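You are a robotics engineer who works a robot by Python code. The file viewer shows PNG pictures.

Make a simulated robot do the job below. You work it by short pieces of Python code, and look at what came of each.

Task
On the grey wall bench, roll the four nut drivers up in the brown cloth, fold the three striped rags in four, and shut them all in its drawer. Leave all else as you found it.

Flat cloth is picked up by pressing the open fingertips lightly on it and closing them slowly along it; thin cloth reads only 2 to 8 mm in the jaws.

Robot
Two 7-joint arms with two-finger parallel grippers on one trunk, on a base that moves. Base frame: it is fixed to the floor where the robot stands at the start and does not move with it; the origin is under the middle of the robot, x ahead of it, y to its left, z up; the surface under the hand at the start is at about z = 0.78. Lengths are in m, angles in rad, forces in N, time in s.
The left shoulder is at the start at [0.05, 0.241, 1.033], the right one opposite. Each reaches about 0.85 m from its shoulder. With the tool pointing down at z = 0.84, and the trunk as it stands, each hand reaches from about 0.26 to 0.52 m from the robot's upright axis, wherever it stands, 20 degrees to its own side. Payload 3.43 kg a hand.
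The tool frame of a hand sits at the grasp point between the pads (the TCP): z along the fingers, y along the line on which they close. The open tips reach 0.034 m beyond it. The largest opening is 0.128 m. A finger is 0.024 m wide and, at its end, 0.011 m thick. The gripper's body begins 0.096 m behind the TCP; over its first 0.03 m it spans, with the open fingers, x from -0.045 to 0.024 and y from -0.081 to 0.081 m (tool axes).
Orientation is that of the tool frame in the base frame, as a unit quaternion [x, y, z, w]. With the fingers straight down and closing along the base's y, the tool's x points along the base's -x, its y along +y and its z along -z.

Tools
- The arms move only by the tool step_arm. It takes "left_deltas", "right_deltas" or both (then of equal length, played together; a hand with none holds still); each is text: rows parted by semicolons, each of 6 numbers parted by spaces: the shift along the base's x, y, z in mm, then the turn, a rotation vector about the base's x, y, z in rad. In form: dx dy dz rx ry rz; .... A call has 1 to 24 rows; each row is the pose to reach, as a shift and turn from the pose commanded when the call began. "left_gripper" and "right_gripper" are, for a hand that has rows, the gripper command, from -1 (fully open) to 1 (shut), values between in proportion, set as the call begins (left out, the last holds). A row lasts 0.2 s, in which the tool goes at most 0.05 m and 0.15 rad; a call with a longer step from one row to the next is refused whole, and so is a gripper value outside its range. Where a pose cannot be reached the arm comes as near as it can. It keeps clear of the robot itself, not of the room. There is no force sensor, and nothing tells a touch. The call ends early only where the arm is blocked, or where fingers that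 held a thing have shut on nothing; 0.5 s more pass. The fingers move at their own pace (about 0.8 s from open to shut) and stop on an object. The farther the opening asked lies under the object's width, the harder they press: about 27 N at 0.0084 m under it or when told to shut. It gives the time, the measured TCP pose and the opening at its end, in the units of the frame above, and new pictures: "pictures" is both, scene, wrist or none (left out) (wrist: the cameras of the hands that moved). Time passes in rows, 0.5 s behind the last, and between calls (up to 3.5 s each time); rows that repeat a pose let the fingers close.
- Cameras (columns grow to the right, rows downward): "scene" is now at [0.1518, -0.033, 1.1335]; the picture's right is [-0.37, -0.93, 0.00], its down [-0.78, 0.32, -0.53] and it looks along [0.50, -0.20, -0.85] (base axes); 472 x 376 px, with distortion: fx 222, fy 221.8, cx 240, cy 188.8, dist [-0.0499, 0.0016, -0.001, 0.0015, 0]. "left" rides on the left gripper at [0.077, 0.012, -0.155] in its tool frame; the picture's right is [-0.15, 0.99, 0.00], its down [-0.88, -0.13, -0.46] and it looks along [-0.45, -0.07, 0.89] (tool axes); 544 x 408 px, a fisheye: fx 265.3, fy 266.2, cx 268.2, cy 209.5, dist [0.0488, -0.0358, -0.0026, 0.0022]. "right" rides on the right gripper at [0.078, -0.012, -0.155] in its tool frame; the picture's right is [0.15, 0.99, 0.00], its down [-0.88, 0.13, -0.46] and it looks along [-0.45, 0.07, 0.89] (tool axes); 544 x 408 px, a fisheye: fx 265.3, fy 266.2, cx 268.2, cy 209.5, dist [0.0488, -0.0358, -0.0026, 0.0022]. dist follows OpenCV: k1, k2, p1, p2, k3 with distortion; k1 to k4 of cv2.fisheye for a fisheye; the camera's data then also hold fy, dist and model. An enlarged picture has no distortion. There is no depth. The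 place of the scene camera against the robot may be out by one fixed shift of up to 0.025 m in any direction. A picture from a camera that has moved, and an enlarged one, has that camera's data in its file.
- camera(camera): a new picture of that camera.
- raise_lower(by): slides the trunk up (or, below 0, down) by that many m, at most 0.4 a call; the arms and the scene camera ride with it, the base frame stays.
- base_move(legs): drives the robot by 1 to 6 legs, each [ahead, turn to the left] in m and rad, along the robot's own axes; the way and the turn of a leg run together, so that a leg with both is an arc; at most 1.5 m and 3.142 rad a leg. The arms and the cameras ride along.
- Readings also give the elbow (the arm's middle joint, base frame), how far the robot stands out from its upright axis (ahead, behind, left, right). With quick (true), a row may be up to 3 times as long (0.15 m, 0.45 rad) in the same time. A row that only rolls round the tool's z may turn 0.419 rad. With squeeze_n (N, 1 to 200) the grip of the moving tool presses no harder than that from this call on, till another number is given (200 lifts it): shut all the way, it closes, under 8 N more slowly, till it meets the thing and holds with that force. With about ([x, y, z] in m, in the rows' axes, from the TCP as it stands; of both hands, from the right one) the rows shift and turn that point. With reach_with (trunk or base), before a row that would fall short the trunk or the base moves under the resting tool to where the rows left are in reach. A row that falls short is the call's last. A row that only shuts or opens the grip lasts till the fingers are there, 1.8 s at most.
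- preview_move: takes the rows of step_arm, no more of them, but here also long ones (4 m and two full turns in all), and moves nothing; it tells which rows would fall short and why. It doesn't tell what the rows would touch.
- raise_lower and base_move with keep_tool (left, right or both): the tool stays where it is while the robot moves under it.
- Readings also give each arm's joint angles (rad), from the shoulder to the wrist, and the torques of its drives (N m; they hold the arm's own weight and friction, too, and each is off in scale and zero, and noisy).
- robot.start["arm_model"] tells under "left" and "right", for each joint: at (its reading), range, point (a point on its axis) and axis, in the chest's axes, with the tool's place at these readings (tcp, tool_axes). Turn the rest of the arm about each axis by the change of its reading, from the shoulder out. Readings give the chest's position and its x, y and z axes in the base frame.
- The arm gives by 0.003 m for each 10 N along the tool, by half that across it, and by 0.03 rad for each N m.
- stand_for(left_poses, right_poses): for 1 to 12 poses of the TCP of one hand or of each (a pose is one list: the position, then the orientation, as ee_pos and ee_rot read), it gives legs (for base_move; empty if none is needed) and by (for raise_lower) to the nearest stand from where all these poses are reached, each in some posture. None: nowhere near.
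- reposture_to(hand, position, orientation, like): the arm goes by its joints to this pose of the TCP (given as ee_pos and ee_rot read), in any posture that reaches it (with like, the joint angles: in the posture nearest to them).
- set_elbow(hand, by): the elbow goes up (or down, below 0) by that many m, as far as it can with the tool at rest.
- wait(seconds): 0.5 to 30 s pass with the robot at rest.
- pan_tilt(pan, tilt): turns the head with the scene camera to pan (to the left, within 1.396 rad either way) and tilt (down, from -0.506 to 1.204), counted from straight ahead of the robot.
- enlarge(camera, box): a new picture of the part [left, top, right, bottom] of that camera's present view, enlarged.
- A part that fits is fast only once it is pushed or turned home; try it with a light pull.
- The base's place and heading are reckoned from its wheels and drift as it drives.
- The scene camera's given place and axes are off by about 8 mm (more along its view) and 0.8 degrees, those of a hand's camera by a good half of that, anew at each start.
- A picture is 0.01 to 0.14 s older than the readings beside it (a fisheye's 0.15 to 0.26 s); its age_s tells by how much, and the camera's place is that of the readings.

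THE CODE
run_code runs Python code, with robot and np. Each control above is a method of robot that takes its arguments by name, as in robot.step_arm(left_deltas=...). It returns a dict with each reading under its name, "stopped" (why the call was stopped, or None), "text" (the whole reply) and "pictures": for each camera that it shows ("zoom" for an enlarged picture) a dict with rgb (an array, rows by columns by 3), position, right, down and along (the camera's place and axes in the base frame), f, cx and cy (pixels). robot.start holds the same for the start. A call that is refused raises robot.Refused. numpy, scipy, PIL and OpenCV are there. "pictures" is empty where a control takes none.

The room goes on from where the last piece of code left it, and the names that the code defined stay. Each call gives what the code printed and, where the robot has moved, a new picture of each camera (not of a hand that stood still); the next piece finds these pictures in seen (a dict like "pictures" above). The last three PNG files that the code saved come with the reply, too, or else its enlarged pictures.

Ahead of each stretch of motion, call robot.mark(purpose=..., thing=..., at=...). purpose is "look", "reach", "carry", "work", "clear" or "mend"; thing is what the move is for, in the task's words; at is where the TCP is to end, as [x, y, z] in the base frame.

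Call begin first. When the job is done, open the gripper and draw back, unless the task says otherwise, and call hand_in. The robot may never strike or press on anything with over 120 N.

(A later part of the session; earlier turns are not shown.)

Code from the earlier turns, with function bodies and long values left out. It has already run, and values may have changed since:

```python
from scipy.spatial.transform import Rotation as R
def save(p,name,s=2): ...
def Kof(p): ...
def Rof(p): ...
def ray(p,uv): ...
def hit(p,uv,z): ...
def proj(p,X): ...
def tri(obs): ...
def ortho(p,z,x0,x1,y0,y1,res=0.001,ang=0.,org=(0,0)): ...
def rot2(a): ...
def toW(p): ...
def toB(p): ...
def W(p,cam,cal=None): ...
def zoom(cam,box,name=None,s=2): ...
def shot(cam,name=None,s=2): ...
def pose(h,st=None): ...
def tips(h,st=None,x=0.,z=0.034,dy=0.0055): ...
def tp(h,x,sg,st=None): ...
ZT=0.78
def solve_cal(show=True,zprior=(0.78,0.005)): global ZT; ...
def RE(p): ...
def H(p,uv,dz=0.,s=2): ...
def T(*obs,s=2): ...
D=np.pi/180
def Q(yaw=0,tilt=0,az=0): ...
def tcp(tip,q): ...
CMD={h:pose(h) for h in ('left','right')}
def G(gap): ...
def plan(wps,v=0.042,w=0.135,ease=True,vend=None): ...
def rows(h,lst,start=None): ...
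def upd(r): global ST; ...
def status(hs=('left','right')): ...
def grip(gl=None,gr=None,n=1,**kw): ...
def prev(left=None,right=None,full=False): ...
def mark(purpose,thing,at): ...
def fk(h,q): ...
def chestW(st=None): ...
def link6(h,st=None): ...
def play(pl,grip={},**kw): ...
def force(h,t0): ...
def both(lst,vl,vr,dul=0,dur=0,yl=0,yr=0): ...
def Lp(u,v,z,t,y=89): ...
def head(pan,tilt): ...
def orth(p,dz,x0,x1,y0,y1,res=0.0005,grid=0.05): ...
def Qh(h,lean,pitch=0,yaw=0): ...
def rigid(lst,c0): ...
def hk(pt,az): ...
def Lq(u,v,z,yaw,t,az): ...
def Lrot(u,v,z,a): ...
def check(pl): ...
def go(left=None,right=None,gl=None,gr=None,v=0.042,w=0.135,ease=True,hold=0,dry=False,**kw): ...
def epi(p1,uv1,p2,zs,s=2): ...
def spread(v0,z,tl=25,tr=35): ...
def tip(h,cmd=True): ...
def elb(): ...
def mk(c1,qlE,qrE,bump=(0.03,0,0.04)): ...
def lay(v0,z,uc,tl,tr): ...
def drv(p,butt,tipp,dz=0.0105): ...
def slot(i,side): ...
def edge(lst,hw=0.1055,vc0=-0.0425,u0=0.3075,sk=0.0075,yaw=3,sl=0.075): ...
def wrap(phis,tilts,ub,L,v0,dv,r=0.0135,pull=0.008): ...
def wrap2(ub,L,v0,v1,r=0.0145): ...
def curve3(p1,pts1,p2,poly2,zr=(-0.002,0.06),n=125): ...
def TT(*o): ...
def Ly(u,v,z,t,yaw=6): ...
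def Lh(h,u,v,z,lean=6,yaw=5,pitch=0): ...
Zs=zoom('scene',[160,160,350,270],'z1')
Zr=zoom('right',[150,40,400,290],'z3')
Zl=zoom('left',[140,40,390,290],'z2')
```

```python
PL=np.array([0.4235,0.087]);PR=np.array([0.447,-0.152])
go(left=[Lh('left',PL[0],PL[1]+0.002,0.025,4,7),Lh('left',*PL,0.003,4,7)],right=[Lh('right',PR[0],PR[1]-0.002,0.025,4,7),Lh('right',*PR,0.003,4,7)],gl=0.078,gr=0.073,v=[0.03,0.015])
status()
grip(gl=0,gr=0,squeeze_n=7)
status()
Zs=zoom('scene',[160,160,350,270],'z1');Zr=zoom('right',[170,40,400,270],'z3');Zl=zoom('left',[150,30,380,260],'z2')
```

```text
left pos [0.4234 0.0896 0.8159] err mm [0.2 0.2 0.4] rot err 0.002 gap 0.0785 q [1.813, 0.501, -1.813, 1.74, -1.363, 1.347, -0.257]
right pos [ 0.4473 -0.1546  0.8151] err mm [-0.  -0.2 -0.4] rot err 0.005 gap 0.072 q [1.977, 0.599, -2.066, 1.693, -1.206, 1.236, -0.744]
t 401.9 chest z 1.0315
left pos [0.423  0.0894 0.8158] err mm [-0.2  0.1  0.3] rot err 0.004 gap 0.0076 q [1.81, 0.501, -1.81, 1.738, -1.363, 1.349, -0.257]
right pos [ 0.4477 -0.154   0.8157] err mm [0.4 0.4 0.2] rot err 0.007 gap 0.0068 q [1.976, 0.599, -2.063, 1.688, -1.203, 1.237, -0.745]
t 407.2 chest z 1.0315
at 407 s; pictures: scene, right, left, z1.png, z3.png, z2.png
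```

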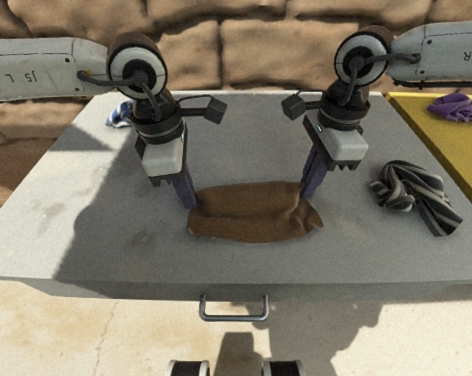

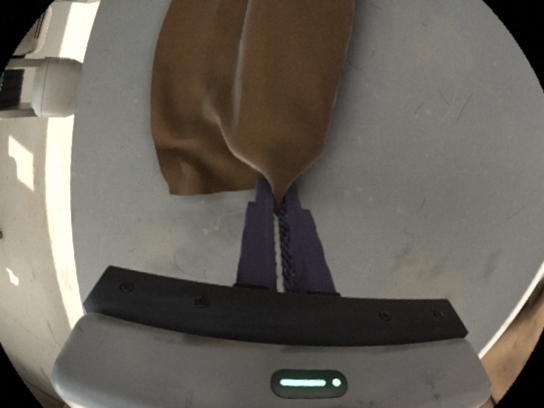

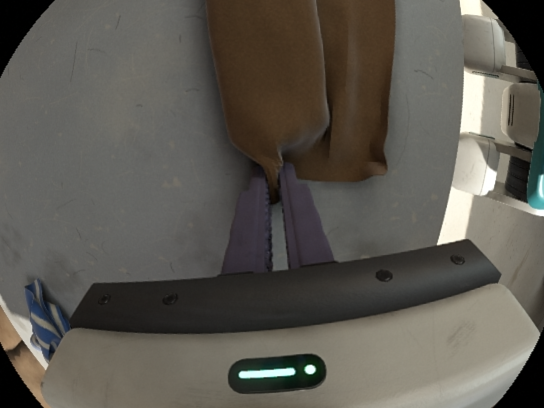

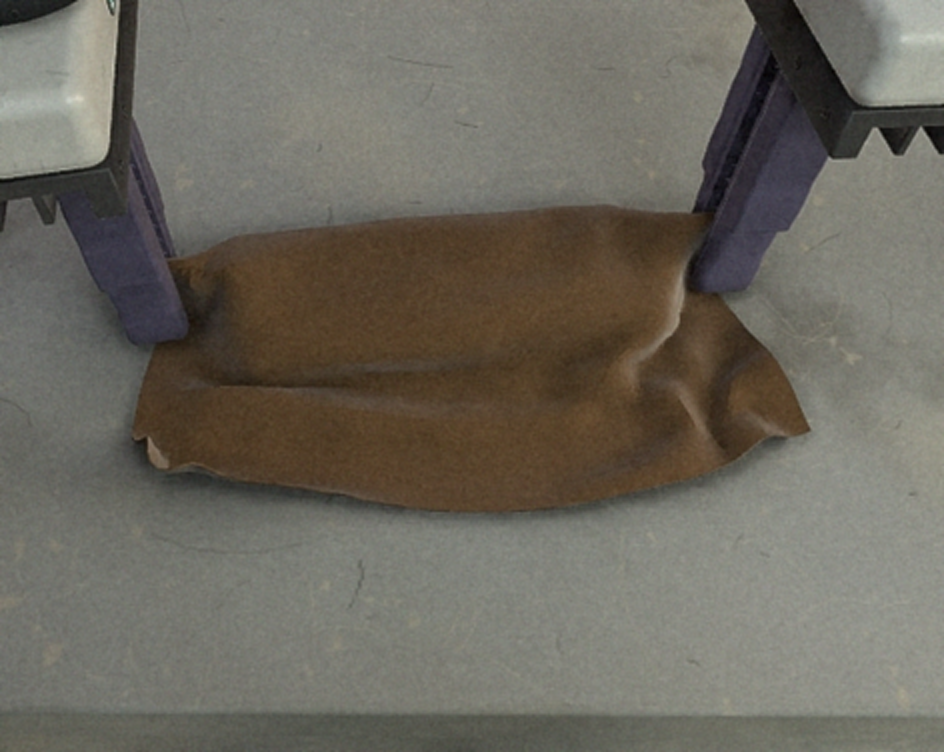

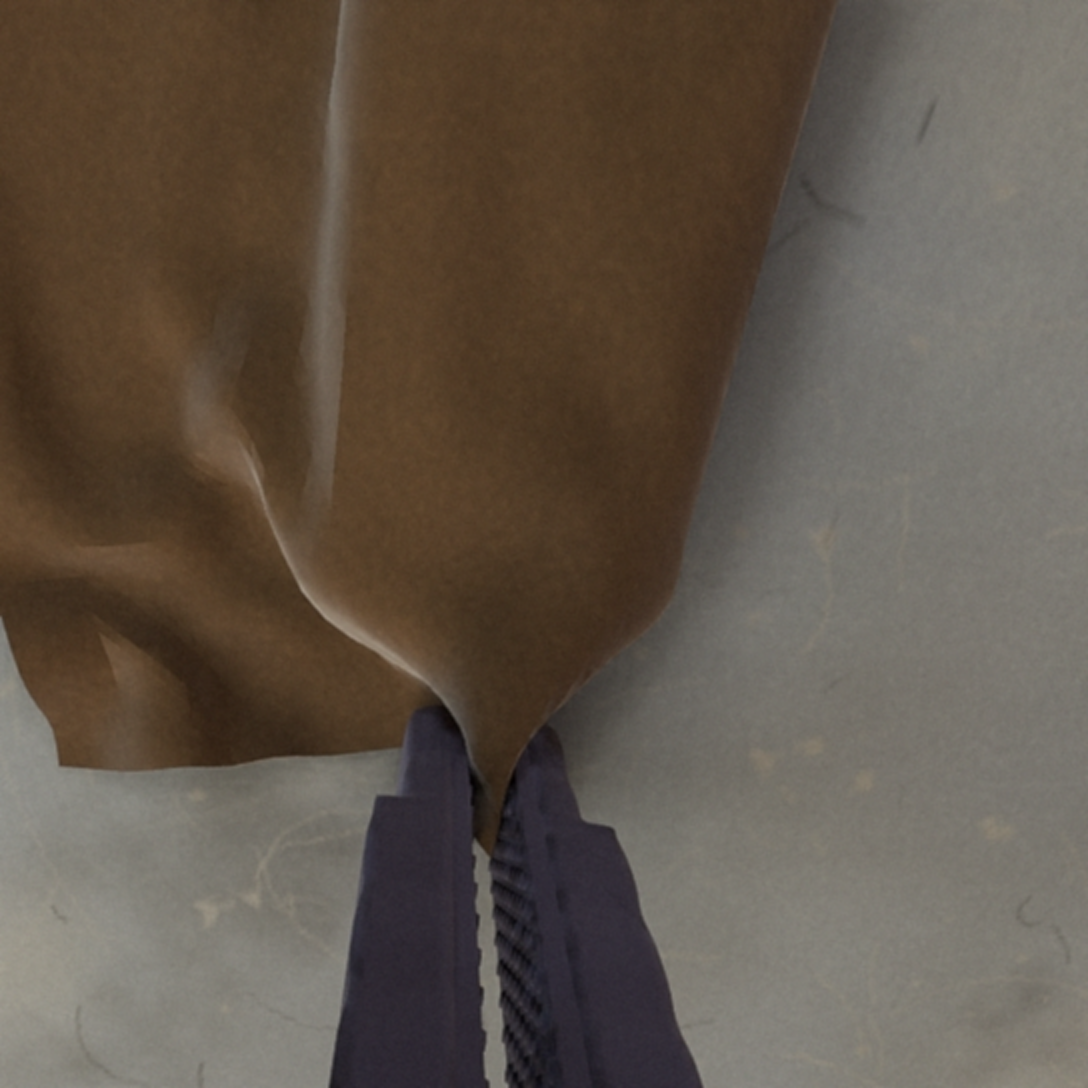

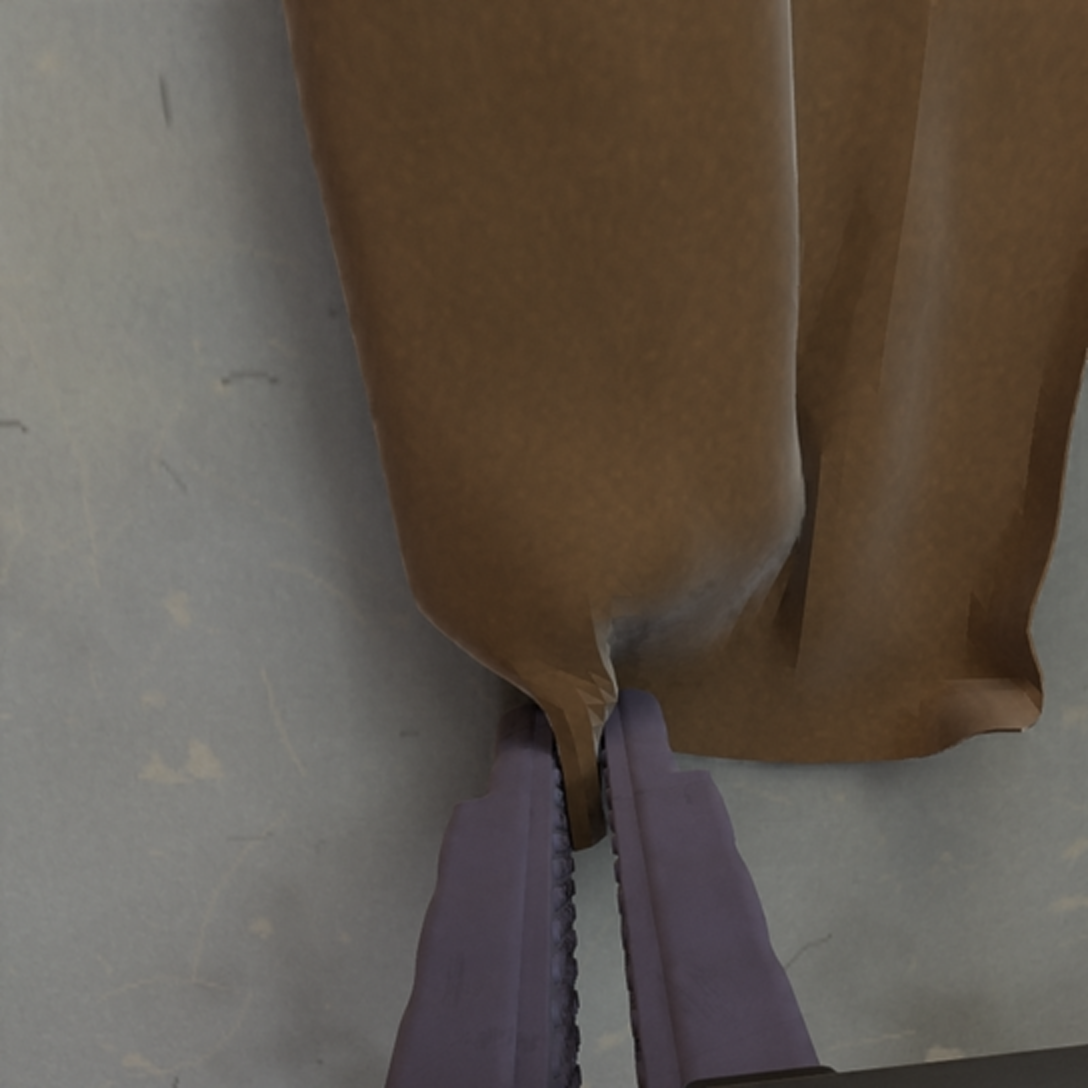

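```python
REF={h:CMD[h] for h in CMD}; c0=(tip('left')+tip('right'))/2; print(c0)
def cz(u,v,z): return np.array([u,v,ZT+z])
for vc in (0.32,0.28):
    go(**rigid([(cz(0.44,c0[1]+0.03,0.085),0,0),(cz(0.45,vc,0.085),-5,0),(cz(0.41,vc,0.04),-5,0),(cz(0.37,vc,0.015),-5,0),(cz(0.33,vc,0.006),-5,0)],c0),dry=True)
mark('carry','rolled brown cloth, to lay its end underneath',[0.33,0.2,ZT+0.04])
go(**rigid([(cz(c0[0],c0[1],0.04),0,0)],c0),gl=0,gr=0,squeeze_n=25,v=0.012)
status()
Zs=zoom('scene',[160,140,350,270],'z1');Zr=zoom('right',[170,40,400,270],'z3');Zl=zoom('left',[150,30,380,260],'z2')
```

```text
[ 0.4353 -0.0325  0.7816]
15 rows: right hand would fall short: row 10, 11, 12, 13, 14, 15 (row 10: the arm would meet the robot's body; short by 0.029 m and 0.0 rad; no clear posture reaches the last pose from here; it does with the tool turned by [0.244, -0.087, 0.0] rad about the base axes; with reach_with the robot looks for a place from which the rows are in reach)
14 rows: right hand would fall short: row 10 (row 10: the arm would meet the robot's body; short by 0.019 m and 0.017 rad; the last pose is in reach with the trunk moved by 0.05 m; with reach_with the robot looks for a place from which the rows are in reach)
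left pos [0.4232 0.0896 0.8525] err mm [-0.   0.2  0. ] rot err 0.004 gap 0.0076 q [1.862, 0.504, -1.765, 1.724, -1.306, 1.419, -0.269]
right pos [ 0.4475 -0.1545  0.8521] err mm [ 0.2 -0.1 -0.4] rot err 0.005 gap 0.0065 q [2.03, 0.606, -2.021, 1.677, -1.157, 1.316, -0.756]
t 408.5 chest z 1.0314
at 409 s; pictures: scene, right, left, z1.png, z3.png, z2.png
```

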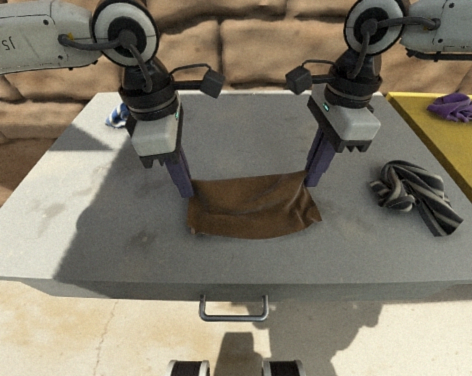

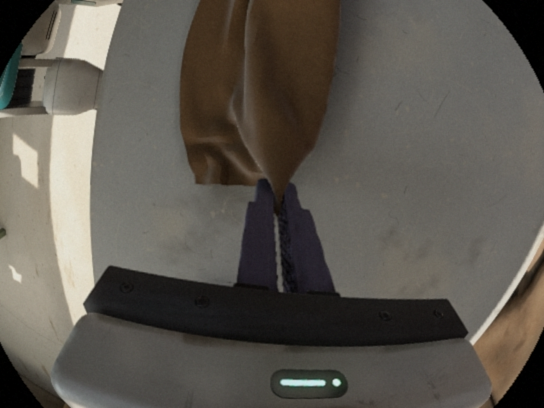

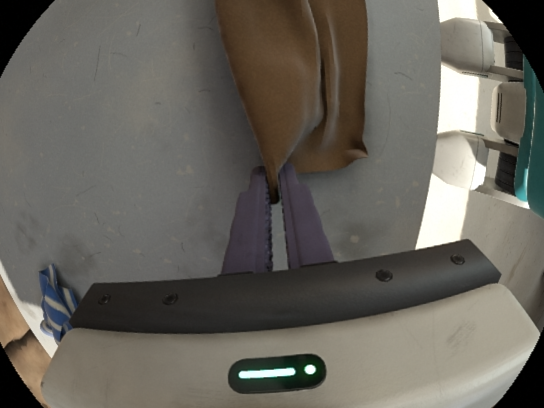

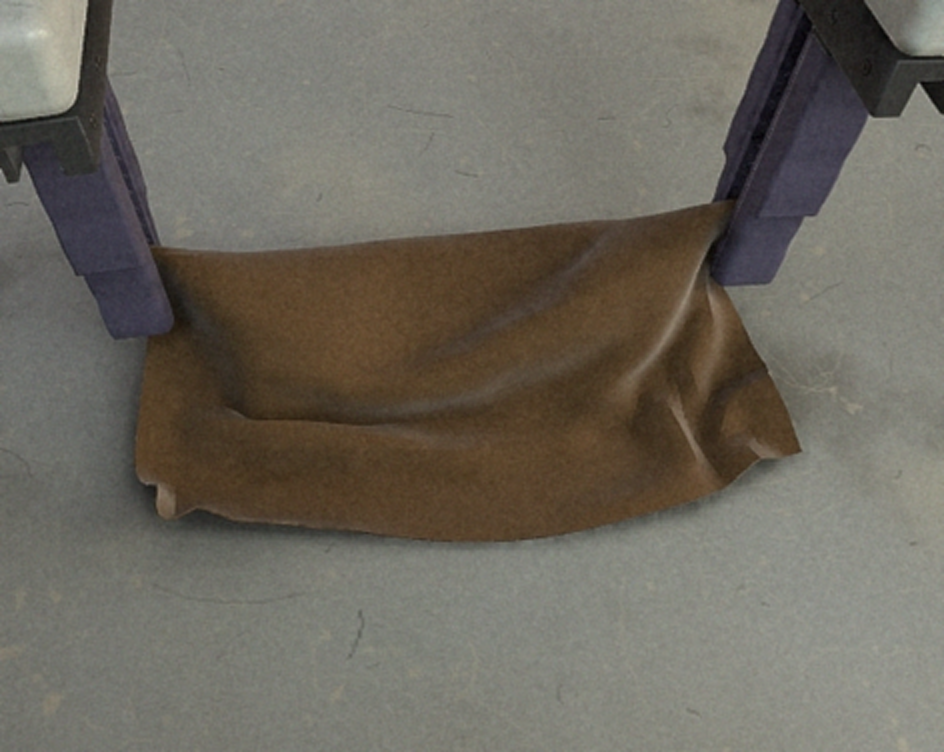

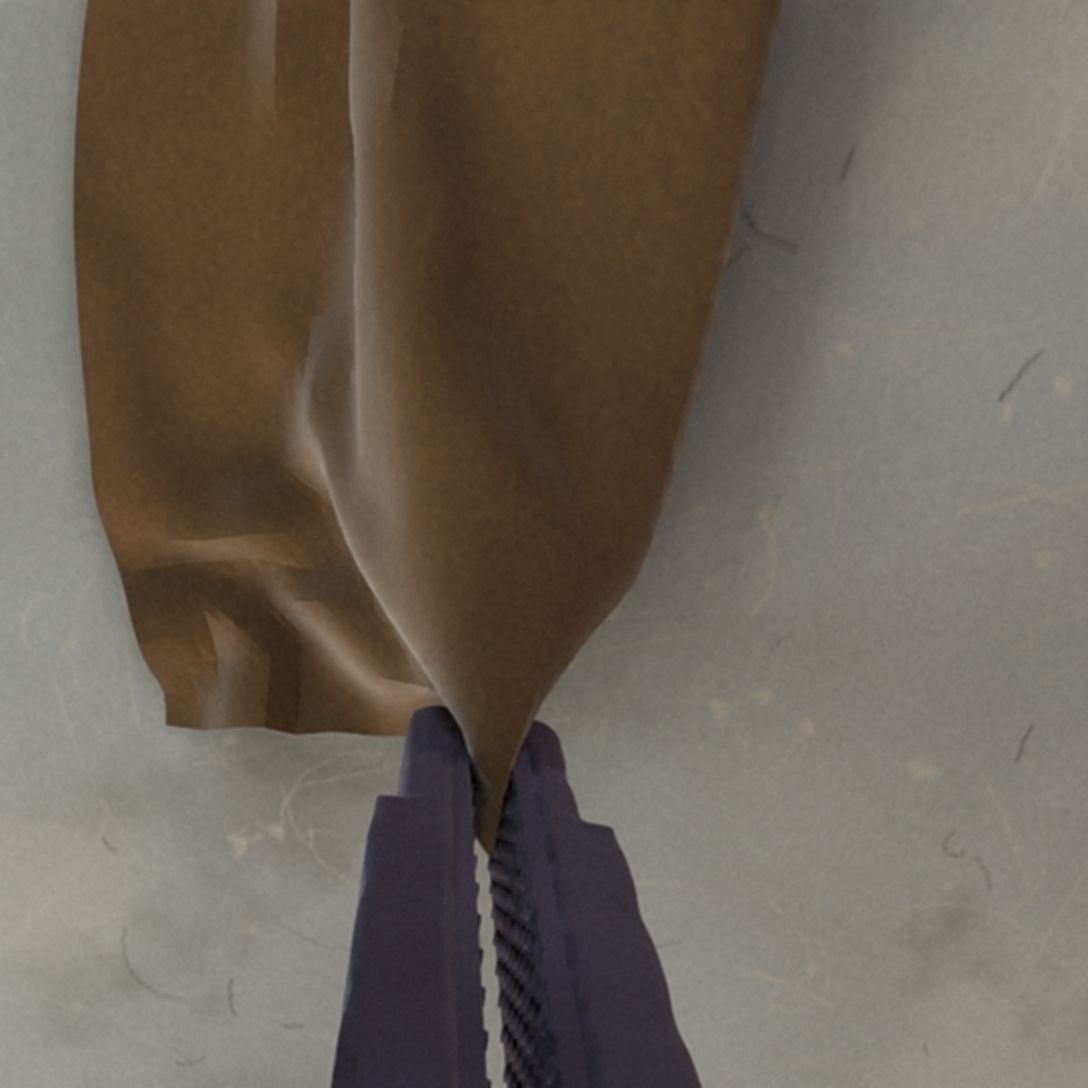

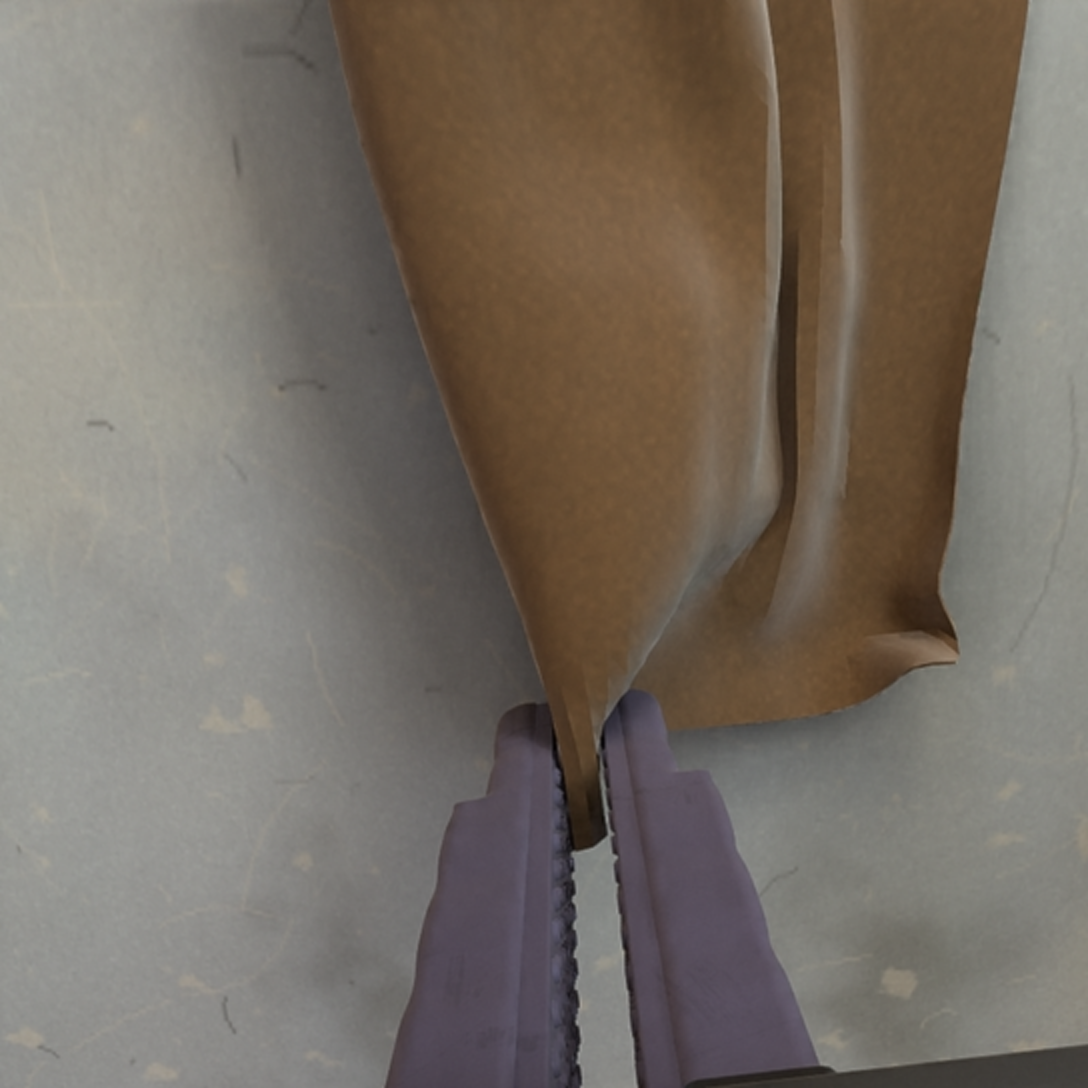

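```python
go(**rigid([(cz(c0[0]+0.005,c0[1]+0.01,0.075),0,0)],c0),v=0.012)
status()
Zs=zoom('scene',[155,120,345,260],'z1');Zr=zoom('right',[150,0,420,270],'z3');Zl=zoom('left',[140,0,400,260],'z2')
```

```text
left pos [0.4284 0.0997 0.8875] err mm [0.2 0.3 0. ] rot err 0.004 gap 0.0076 q [1.927, 0.52, -1.747, 1.689, -1.241, 1.475, -0.318]
right pos [ 0.4525 -0.1446  0.8871] err mm [ 0.2 -0.2 -0.4] rot err 0.005 gap 0.0061 q [2.066, 0.571, -1.977, 1.618, -1.108, 1.389, -0.766]
t 410.0 chest z 1.0318
at 411 s; pictures: scene, right, left, z1.png, z3.png, z2.png
```

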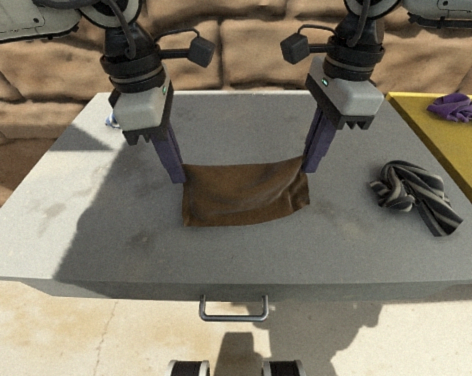

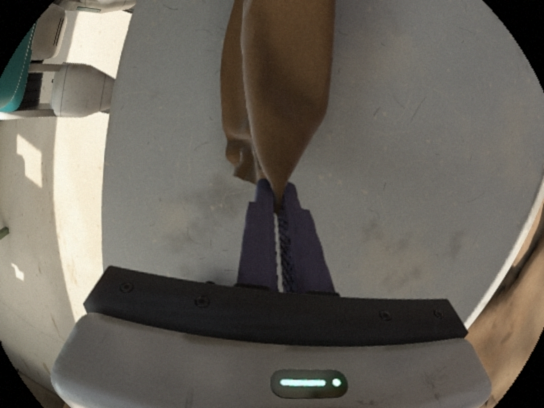

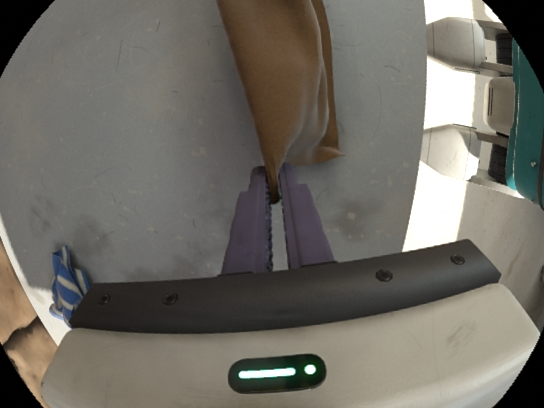

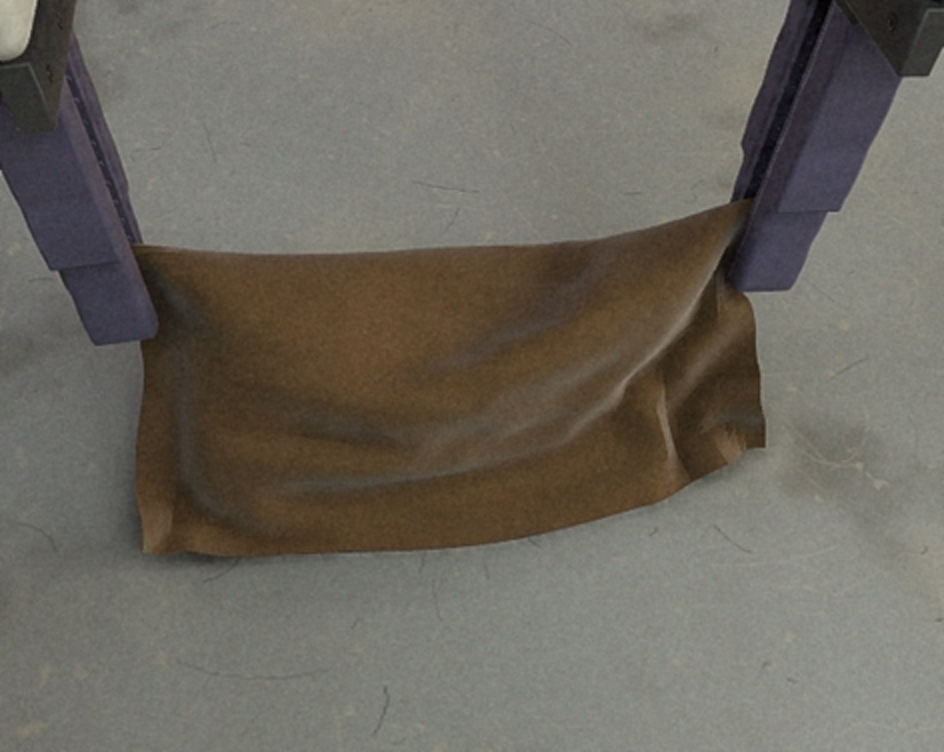

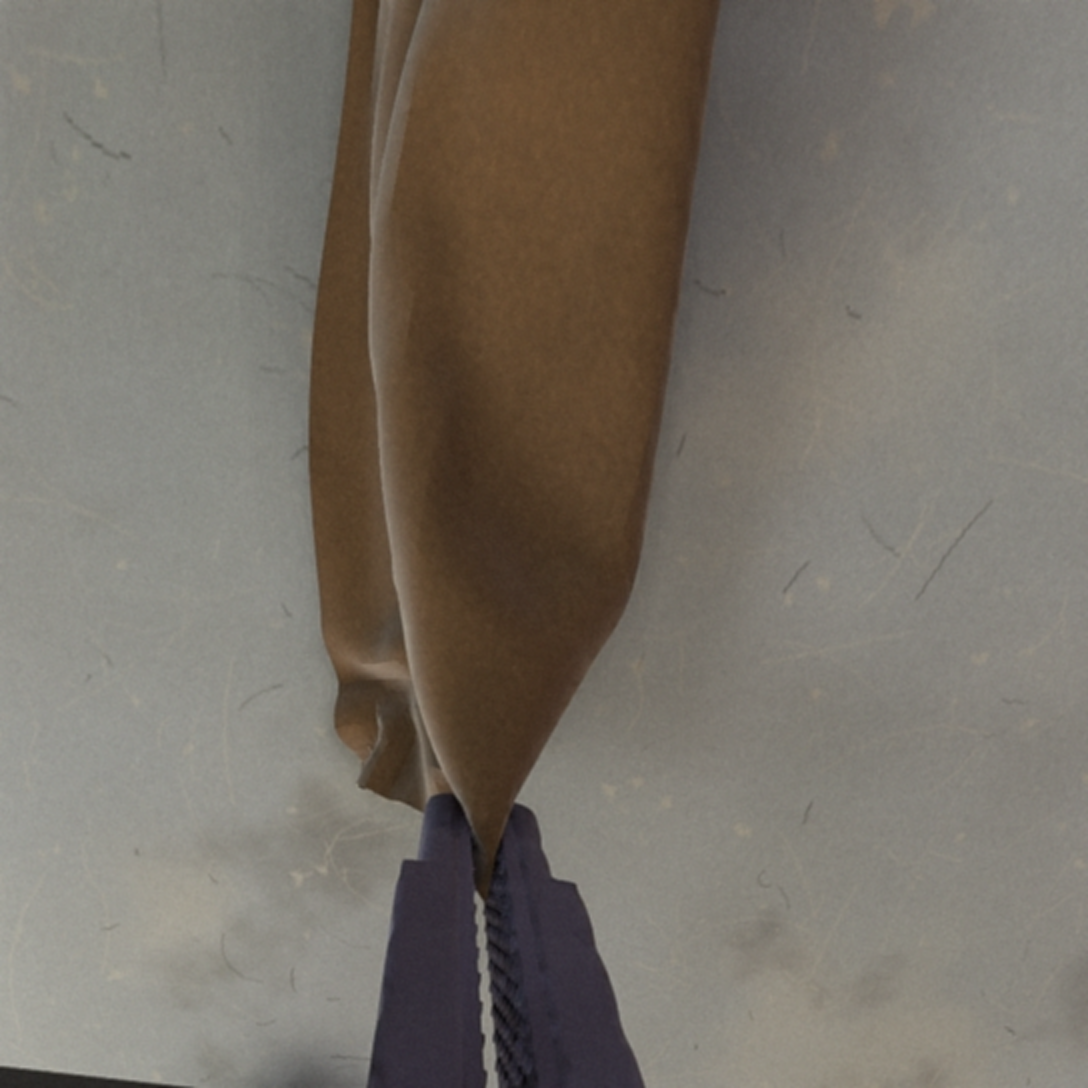

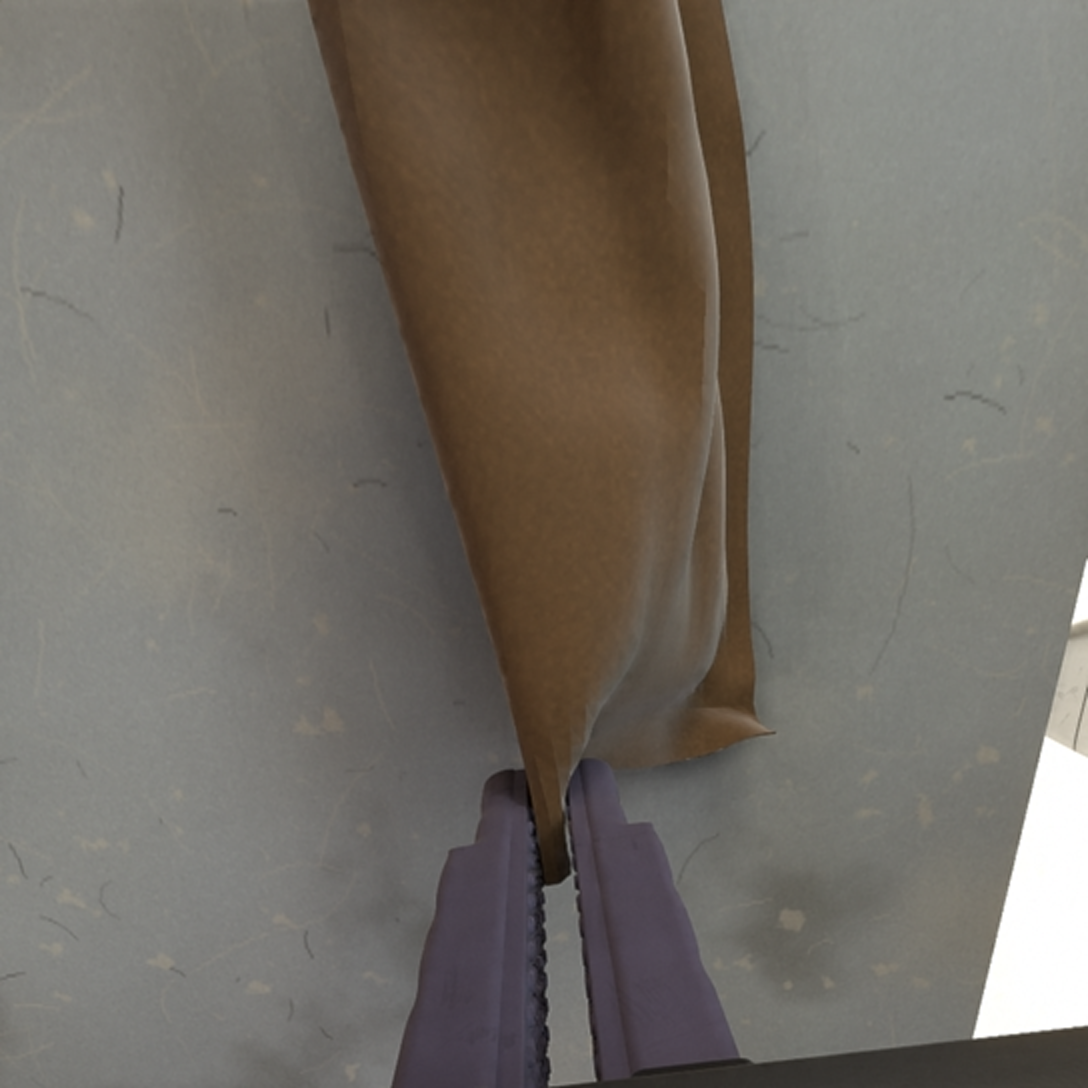

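```python
def rig2(lst):
    out={h:[] for h in CMD}
    for c,yaw,lean,pitch in lst:
        Rz=R.from_euler('z',yaw*D)
        for h,P in(('left',PL),('right',PR)):
            t=np.array(c)+Rz.apply(np.r_[P,ZT+0.003]-c0)
            q=Qh(h,4+(lean if h=='right' else 0),pitch,7+yaw); out[h].append((tcp(t,q),q))
    return out
for vc,yaw,lean,ue in ((0.26,0,10,0.345),(0.26,-5,14,0.345),(0.28,0,15,0.35),(0.27,5,8,0.35),(0.25,-5,8,0.345)):
    print(vc,yaw,lean,ue)
    go(**rig2([(cz(0.455,0.08,0.11),yaw/2,lean/2,0),(cz(ue+0.12,vc,0.10),yaw,lean,0),(cz(ue+0.06,vc,0.068),yaw,lean,0),(cz(ue+0.01,vc,0.04),yaw,lean,0),(cz(ue,vc,0.008),yaw,lean,0)]),dry=True)
```

```text
0.26 0 10 0.345
12 rows: every row is in reach
0.26 -5 14 0.345
12 rows: every row is in reach
0.28 0 15 0.35
13 rows: every row is in reach
0.27 5 8 0.35
12 rows: every row is in reach
0.25 -5 8 0.345
12 rows: every row is in reach
at 411 s; pictures: scene
```

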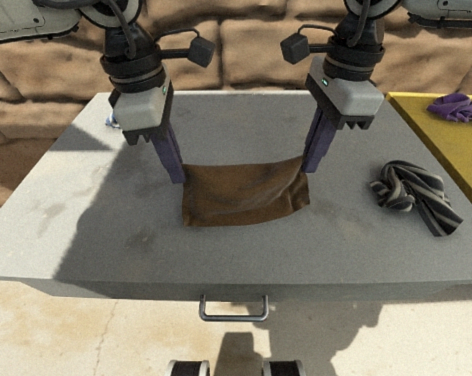

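```python
VC=0.275
mark('carry','rolled brown cloth, to the left front of the bench',[0.357,0.155,ZT+0.04])
go(**rig2([(cz(0.452,0.08,0.105),0,5,0),(cz(0.468,VC,0.10),0,12,0)]),v=0.03)
status();elb()
S=head(0.5,0.8);save(S,'s',2);Zr=zoom('right',[150,0,420,270],'z3');Zl=zoom('left',[140,0,400,260],'z2')
```

```text
left pos [0.4562 0.3971 0.9121] err mm [ 0.3  0.2 -0.4] rot err 0.004 gap 0.0076 q [1.965, 1.073, -1.761, 1.464, -1.339, 1.716, -1.054]
right pos [0.4814 0.1461 0.911 ] err mm [ 0.6 -0.1 -0.3] rot err 0.005 gap 0.0043 q [1.901, -0.208, -1.801, 0.799, -0.951, 1.382, -0.735]
t 413.9 chest z 1.0313
elbows [0.1747 0.5066 1.091 ] [ 0.3062 -0.1562  1.124 ]
at 415 s; pictures: scene, right, left, s.png, z3.png, z2.png
```

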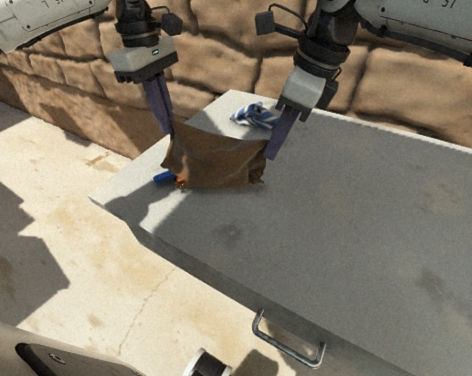

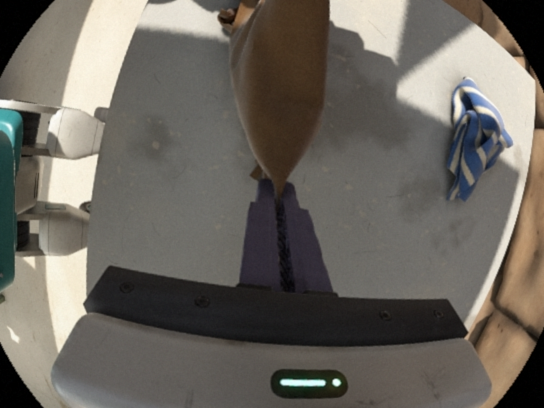

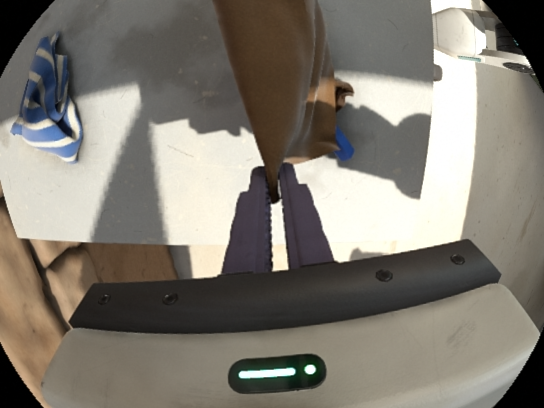

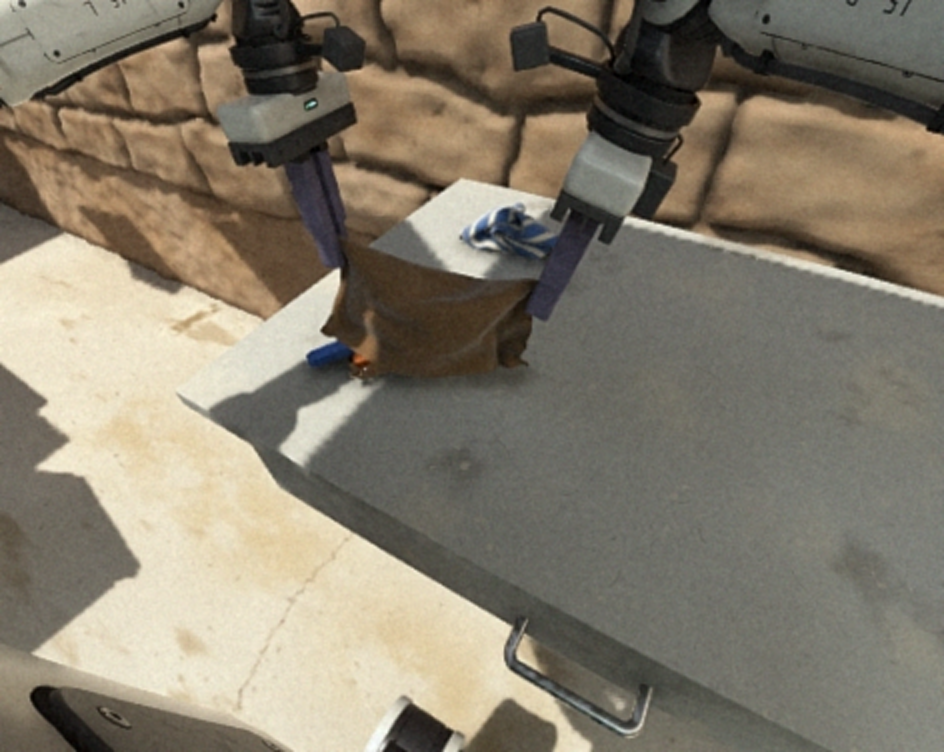

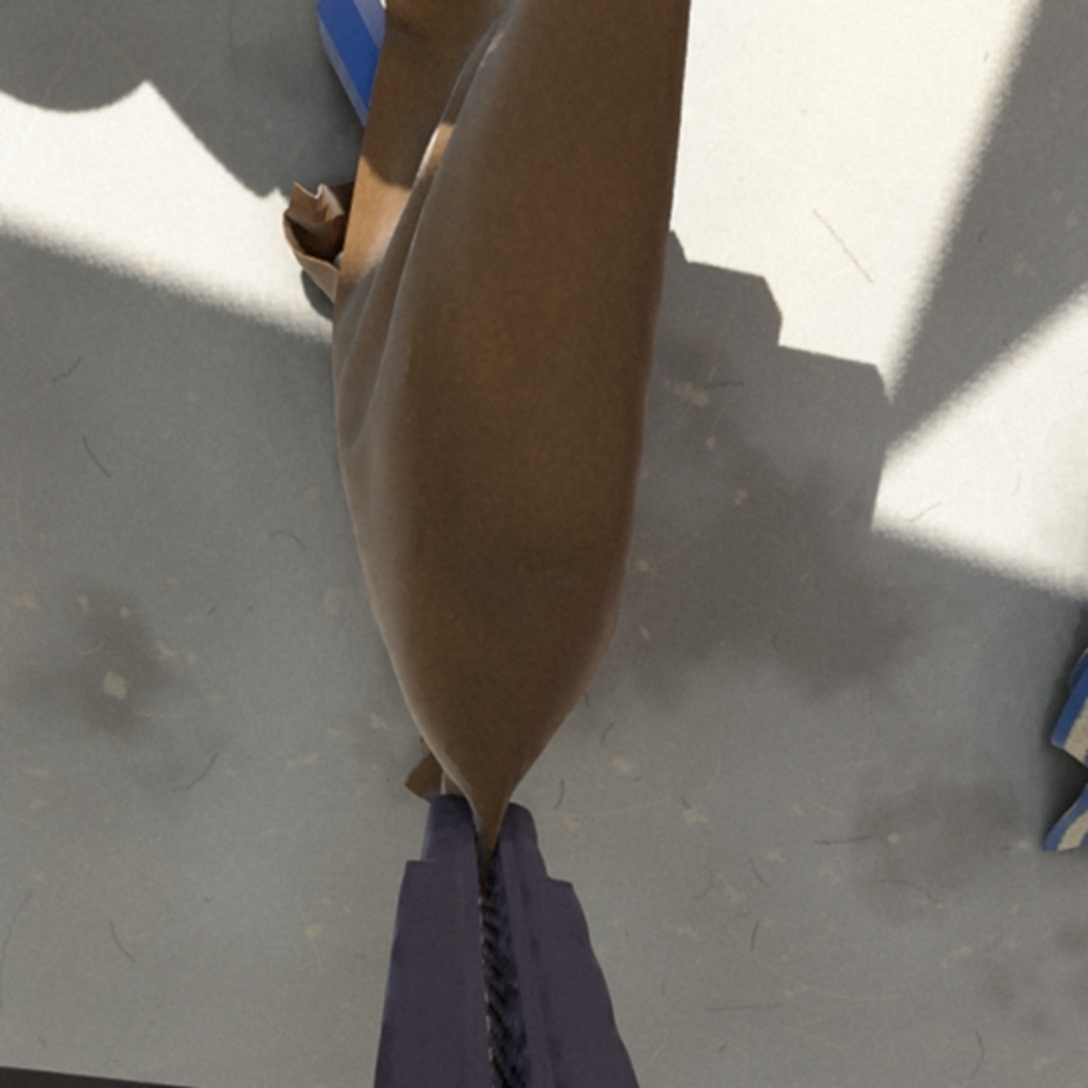

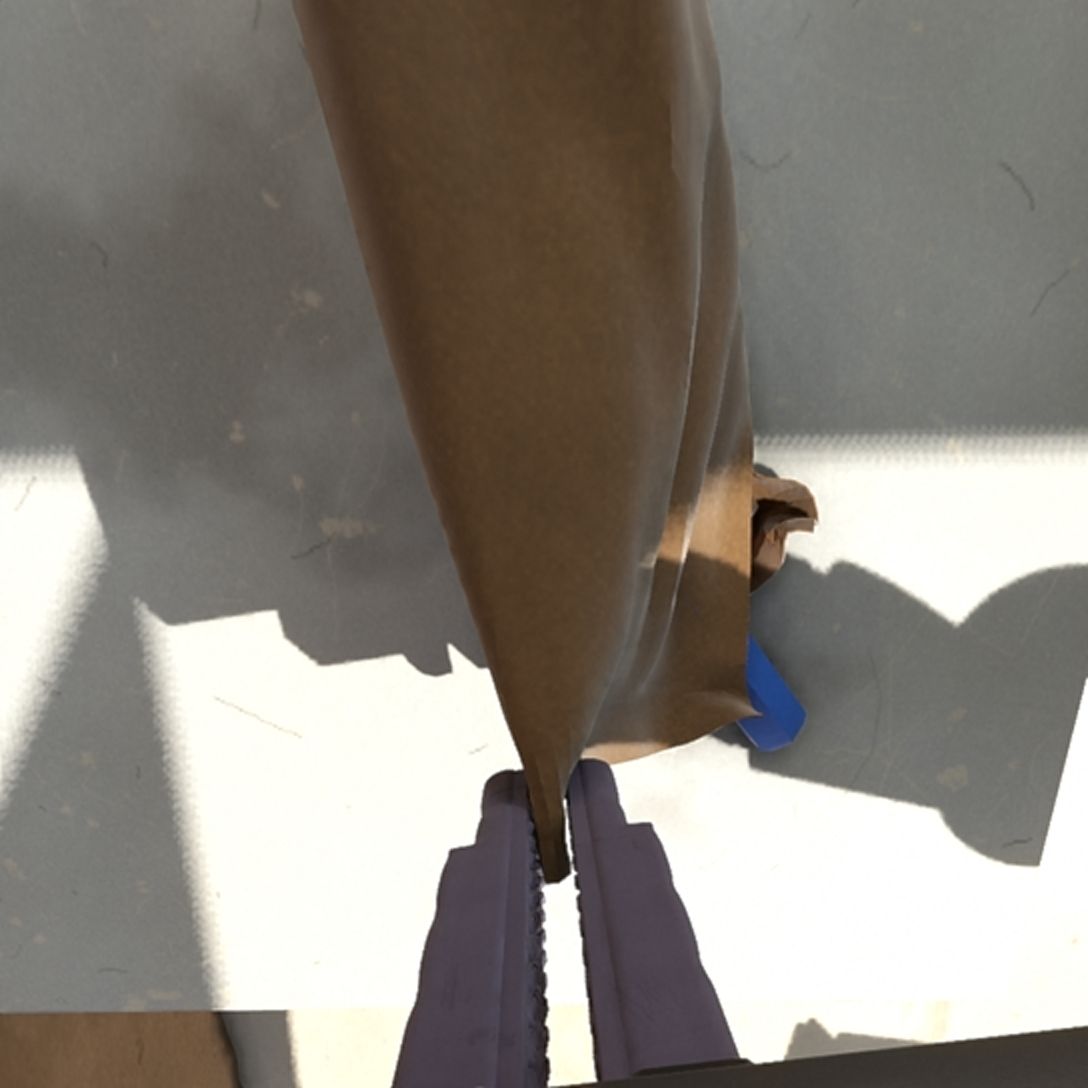

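```python
Z1=zoom('scene',[140,110,280,215],'z1');Zr=zoom('right',[180,0,300,70],'z3');Zl=zoom('left',[290,60,390,180],'z2')
```

```text
at 415 s; pictures: z1.png, z3.png, z2.png
```

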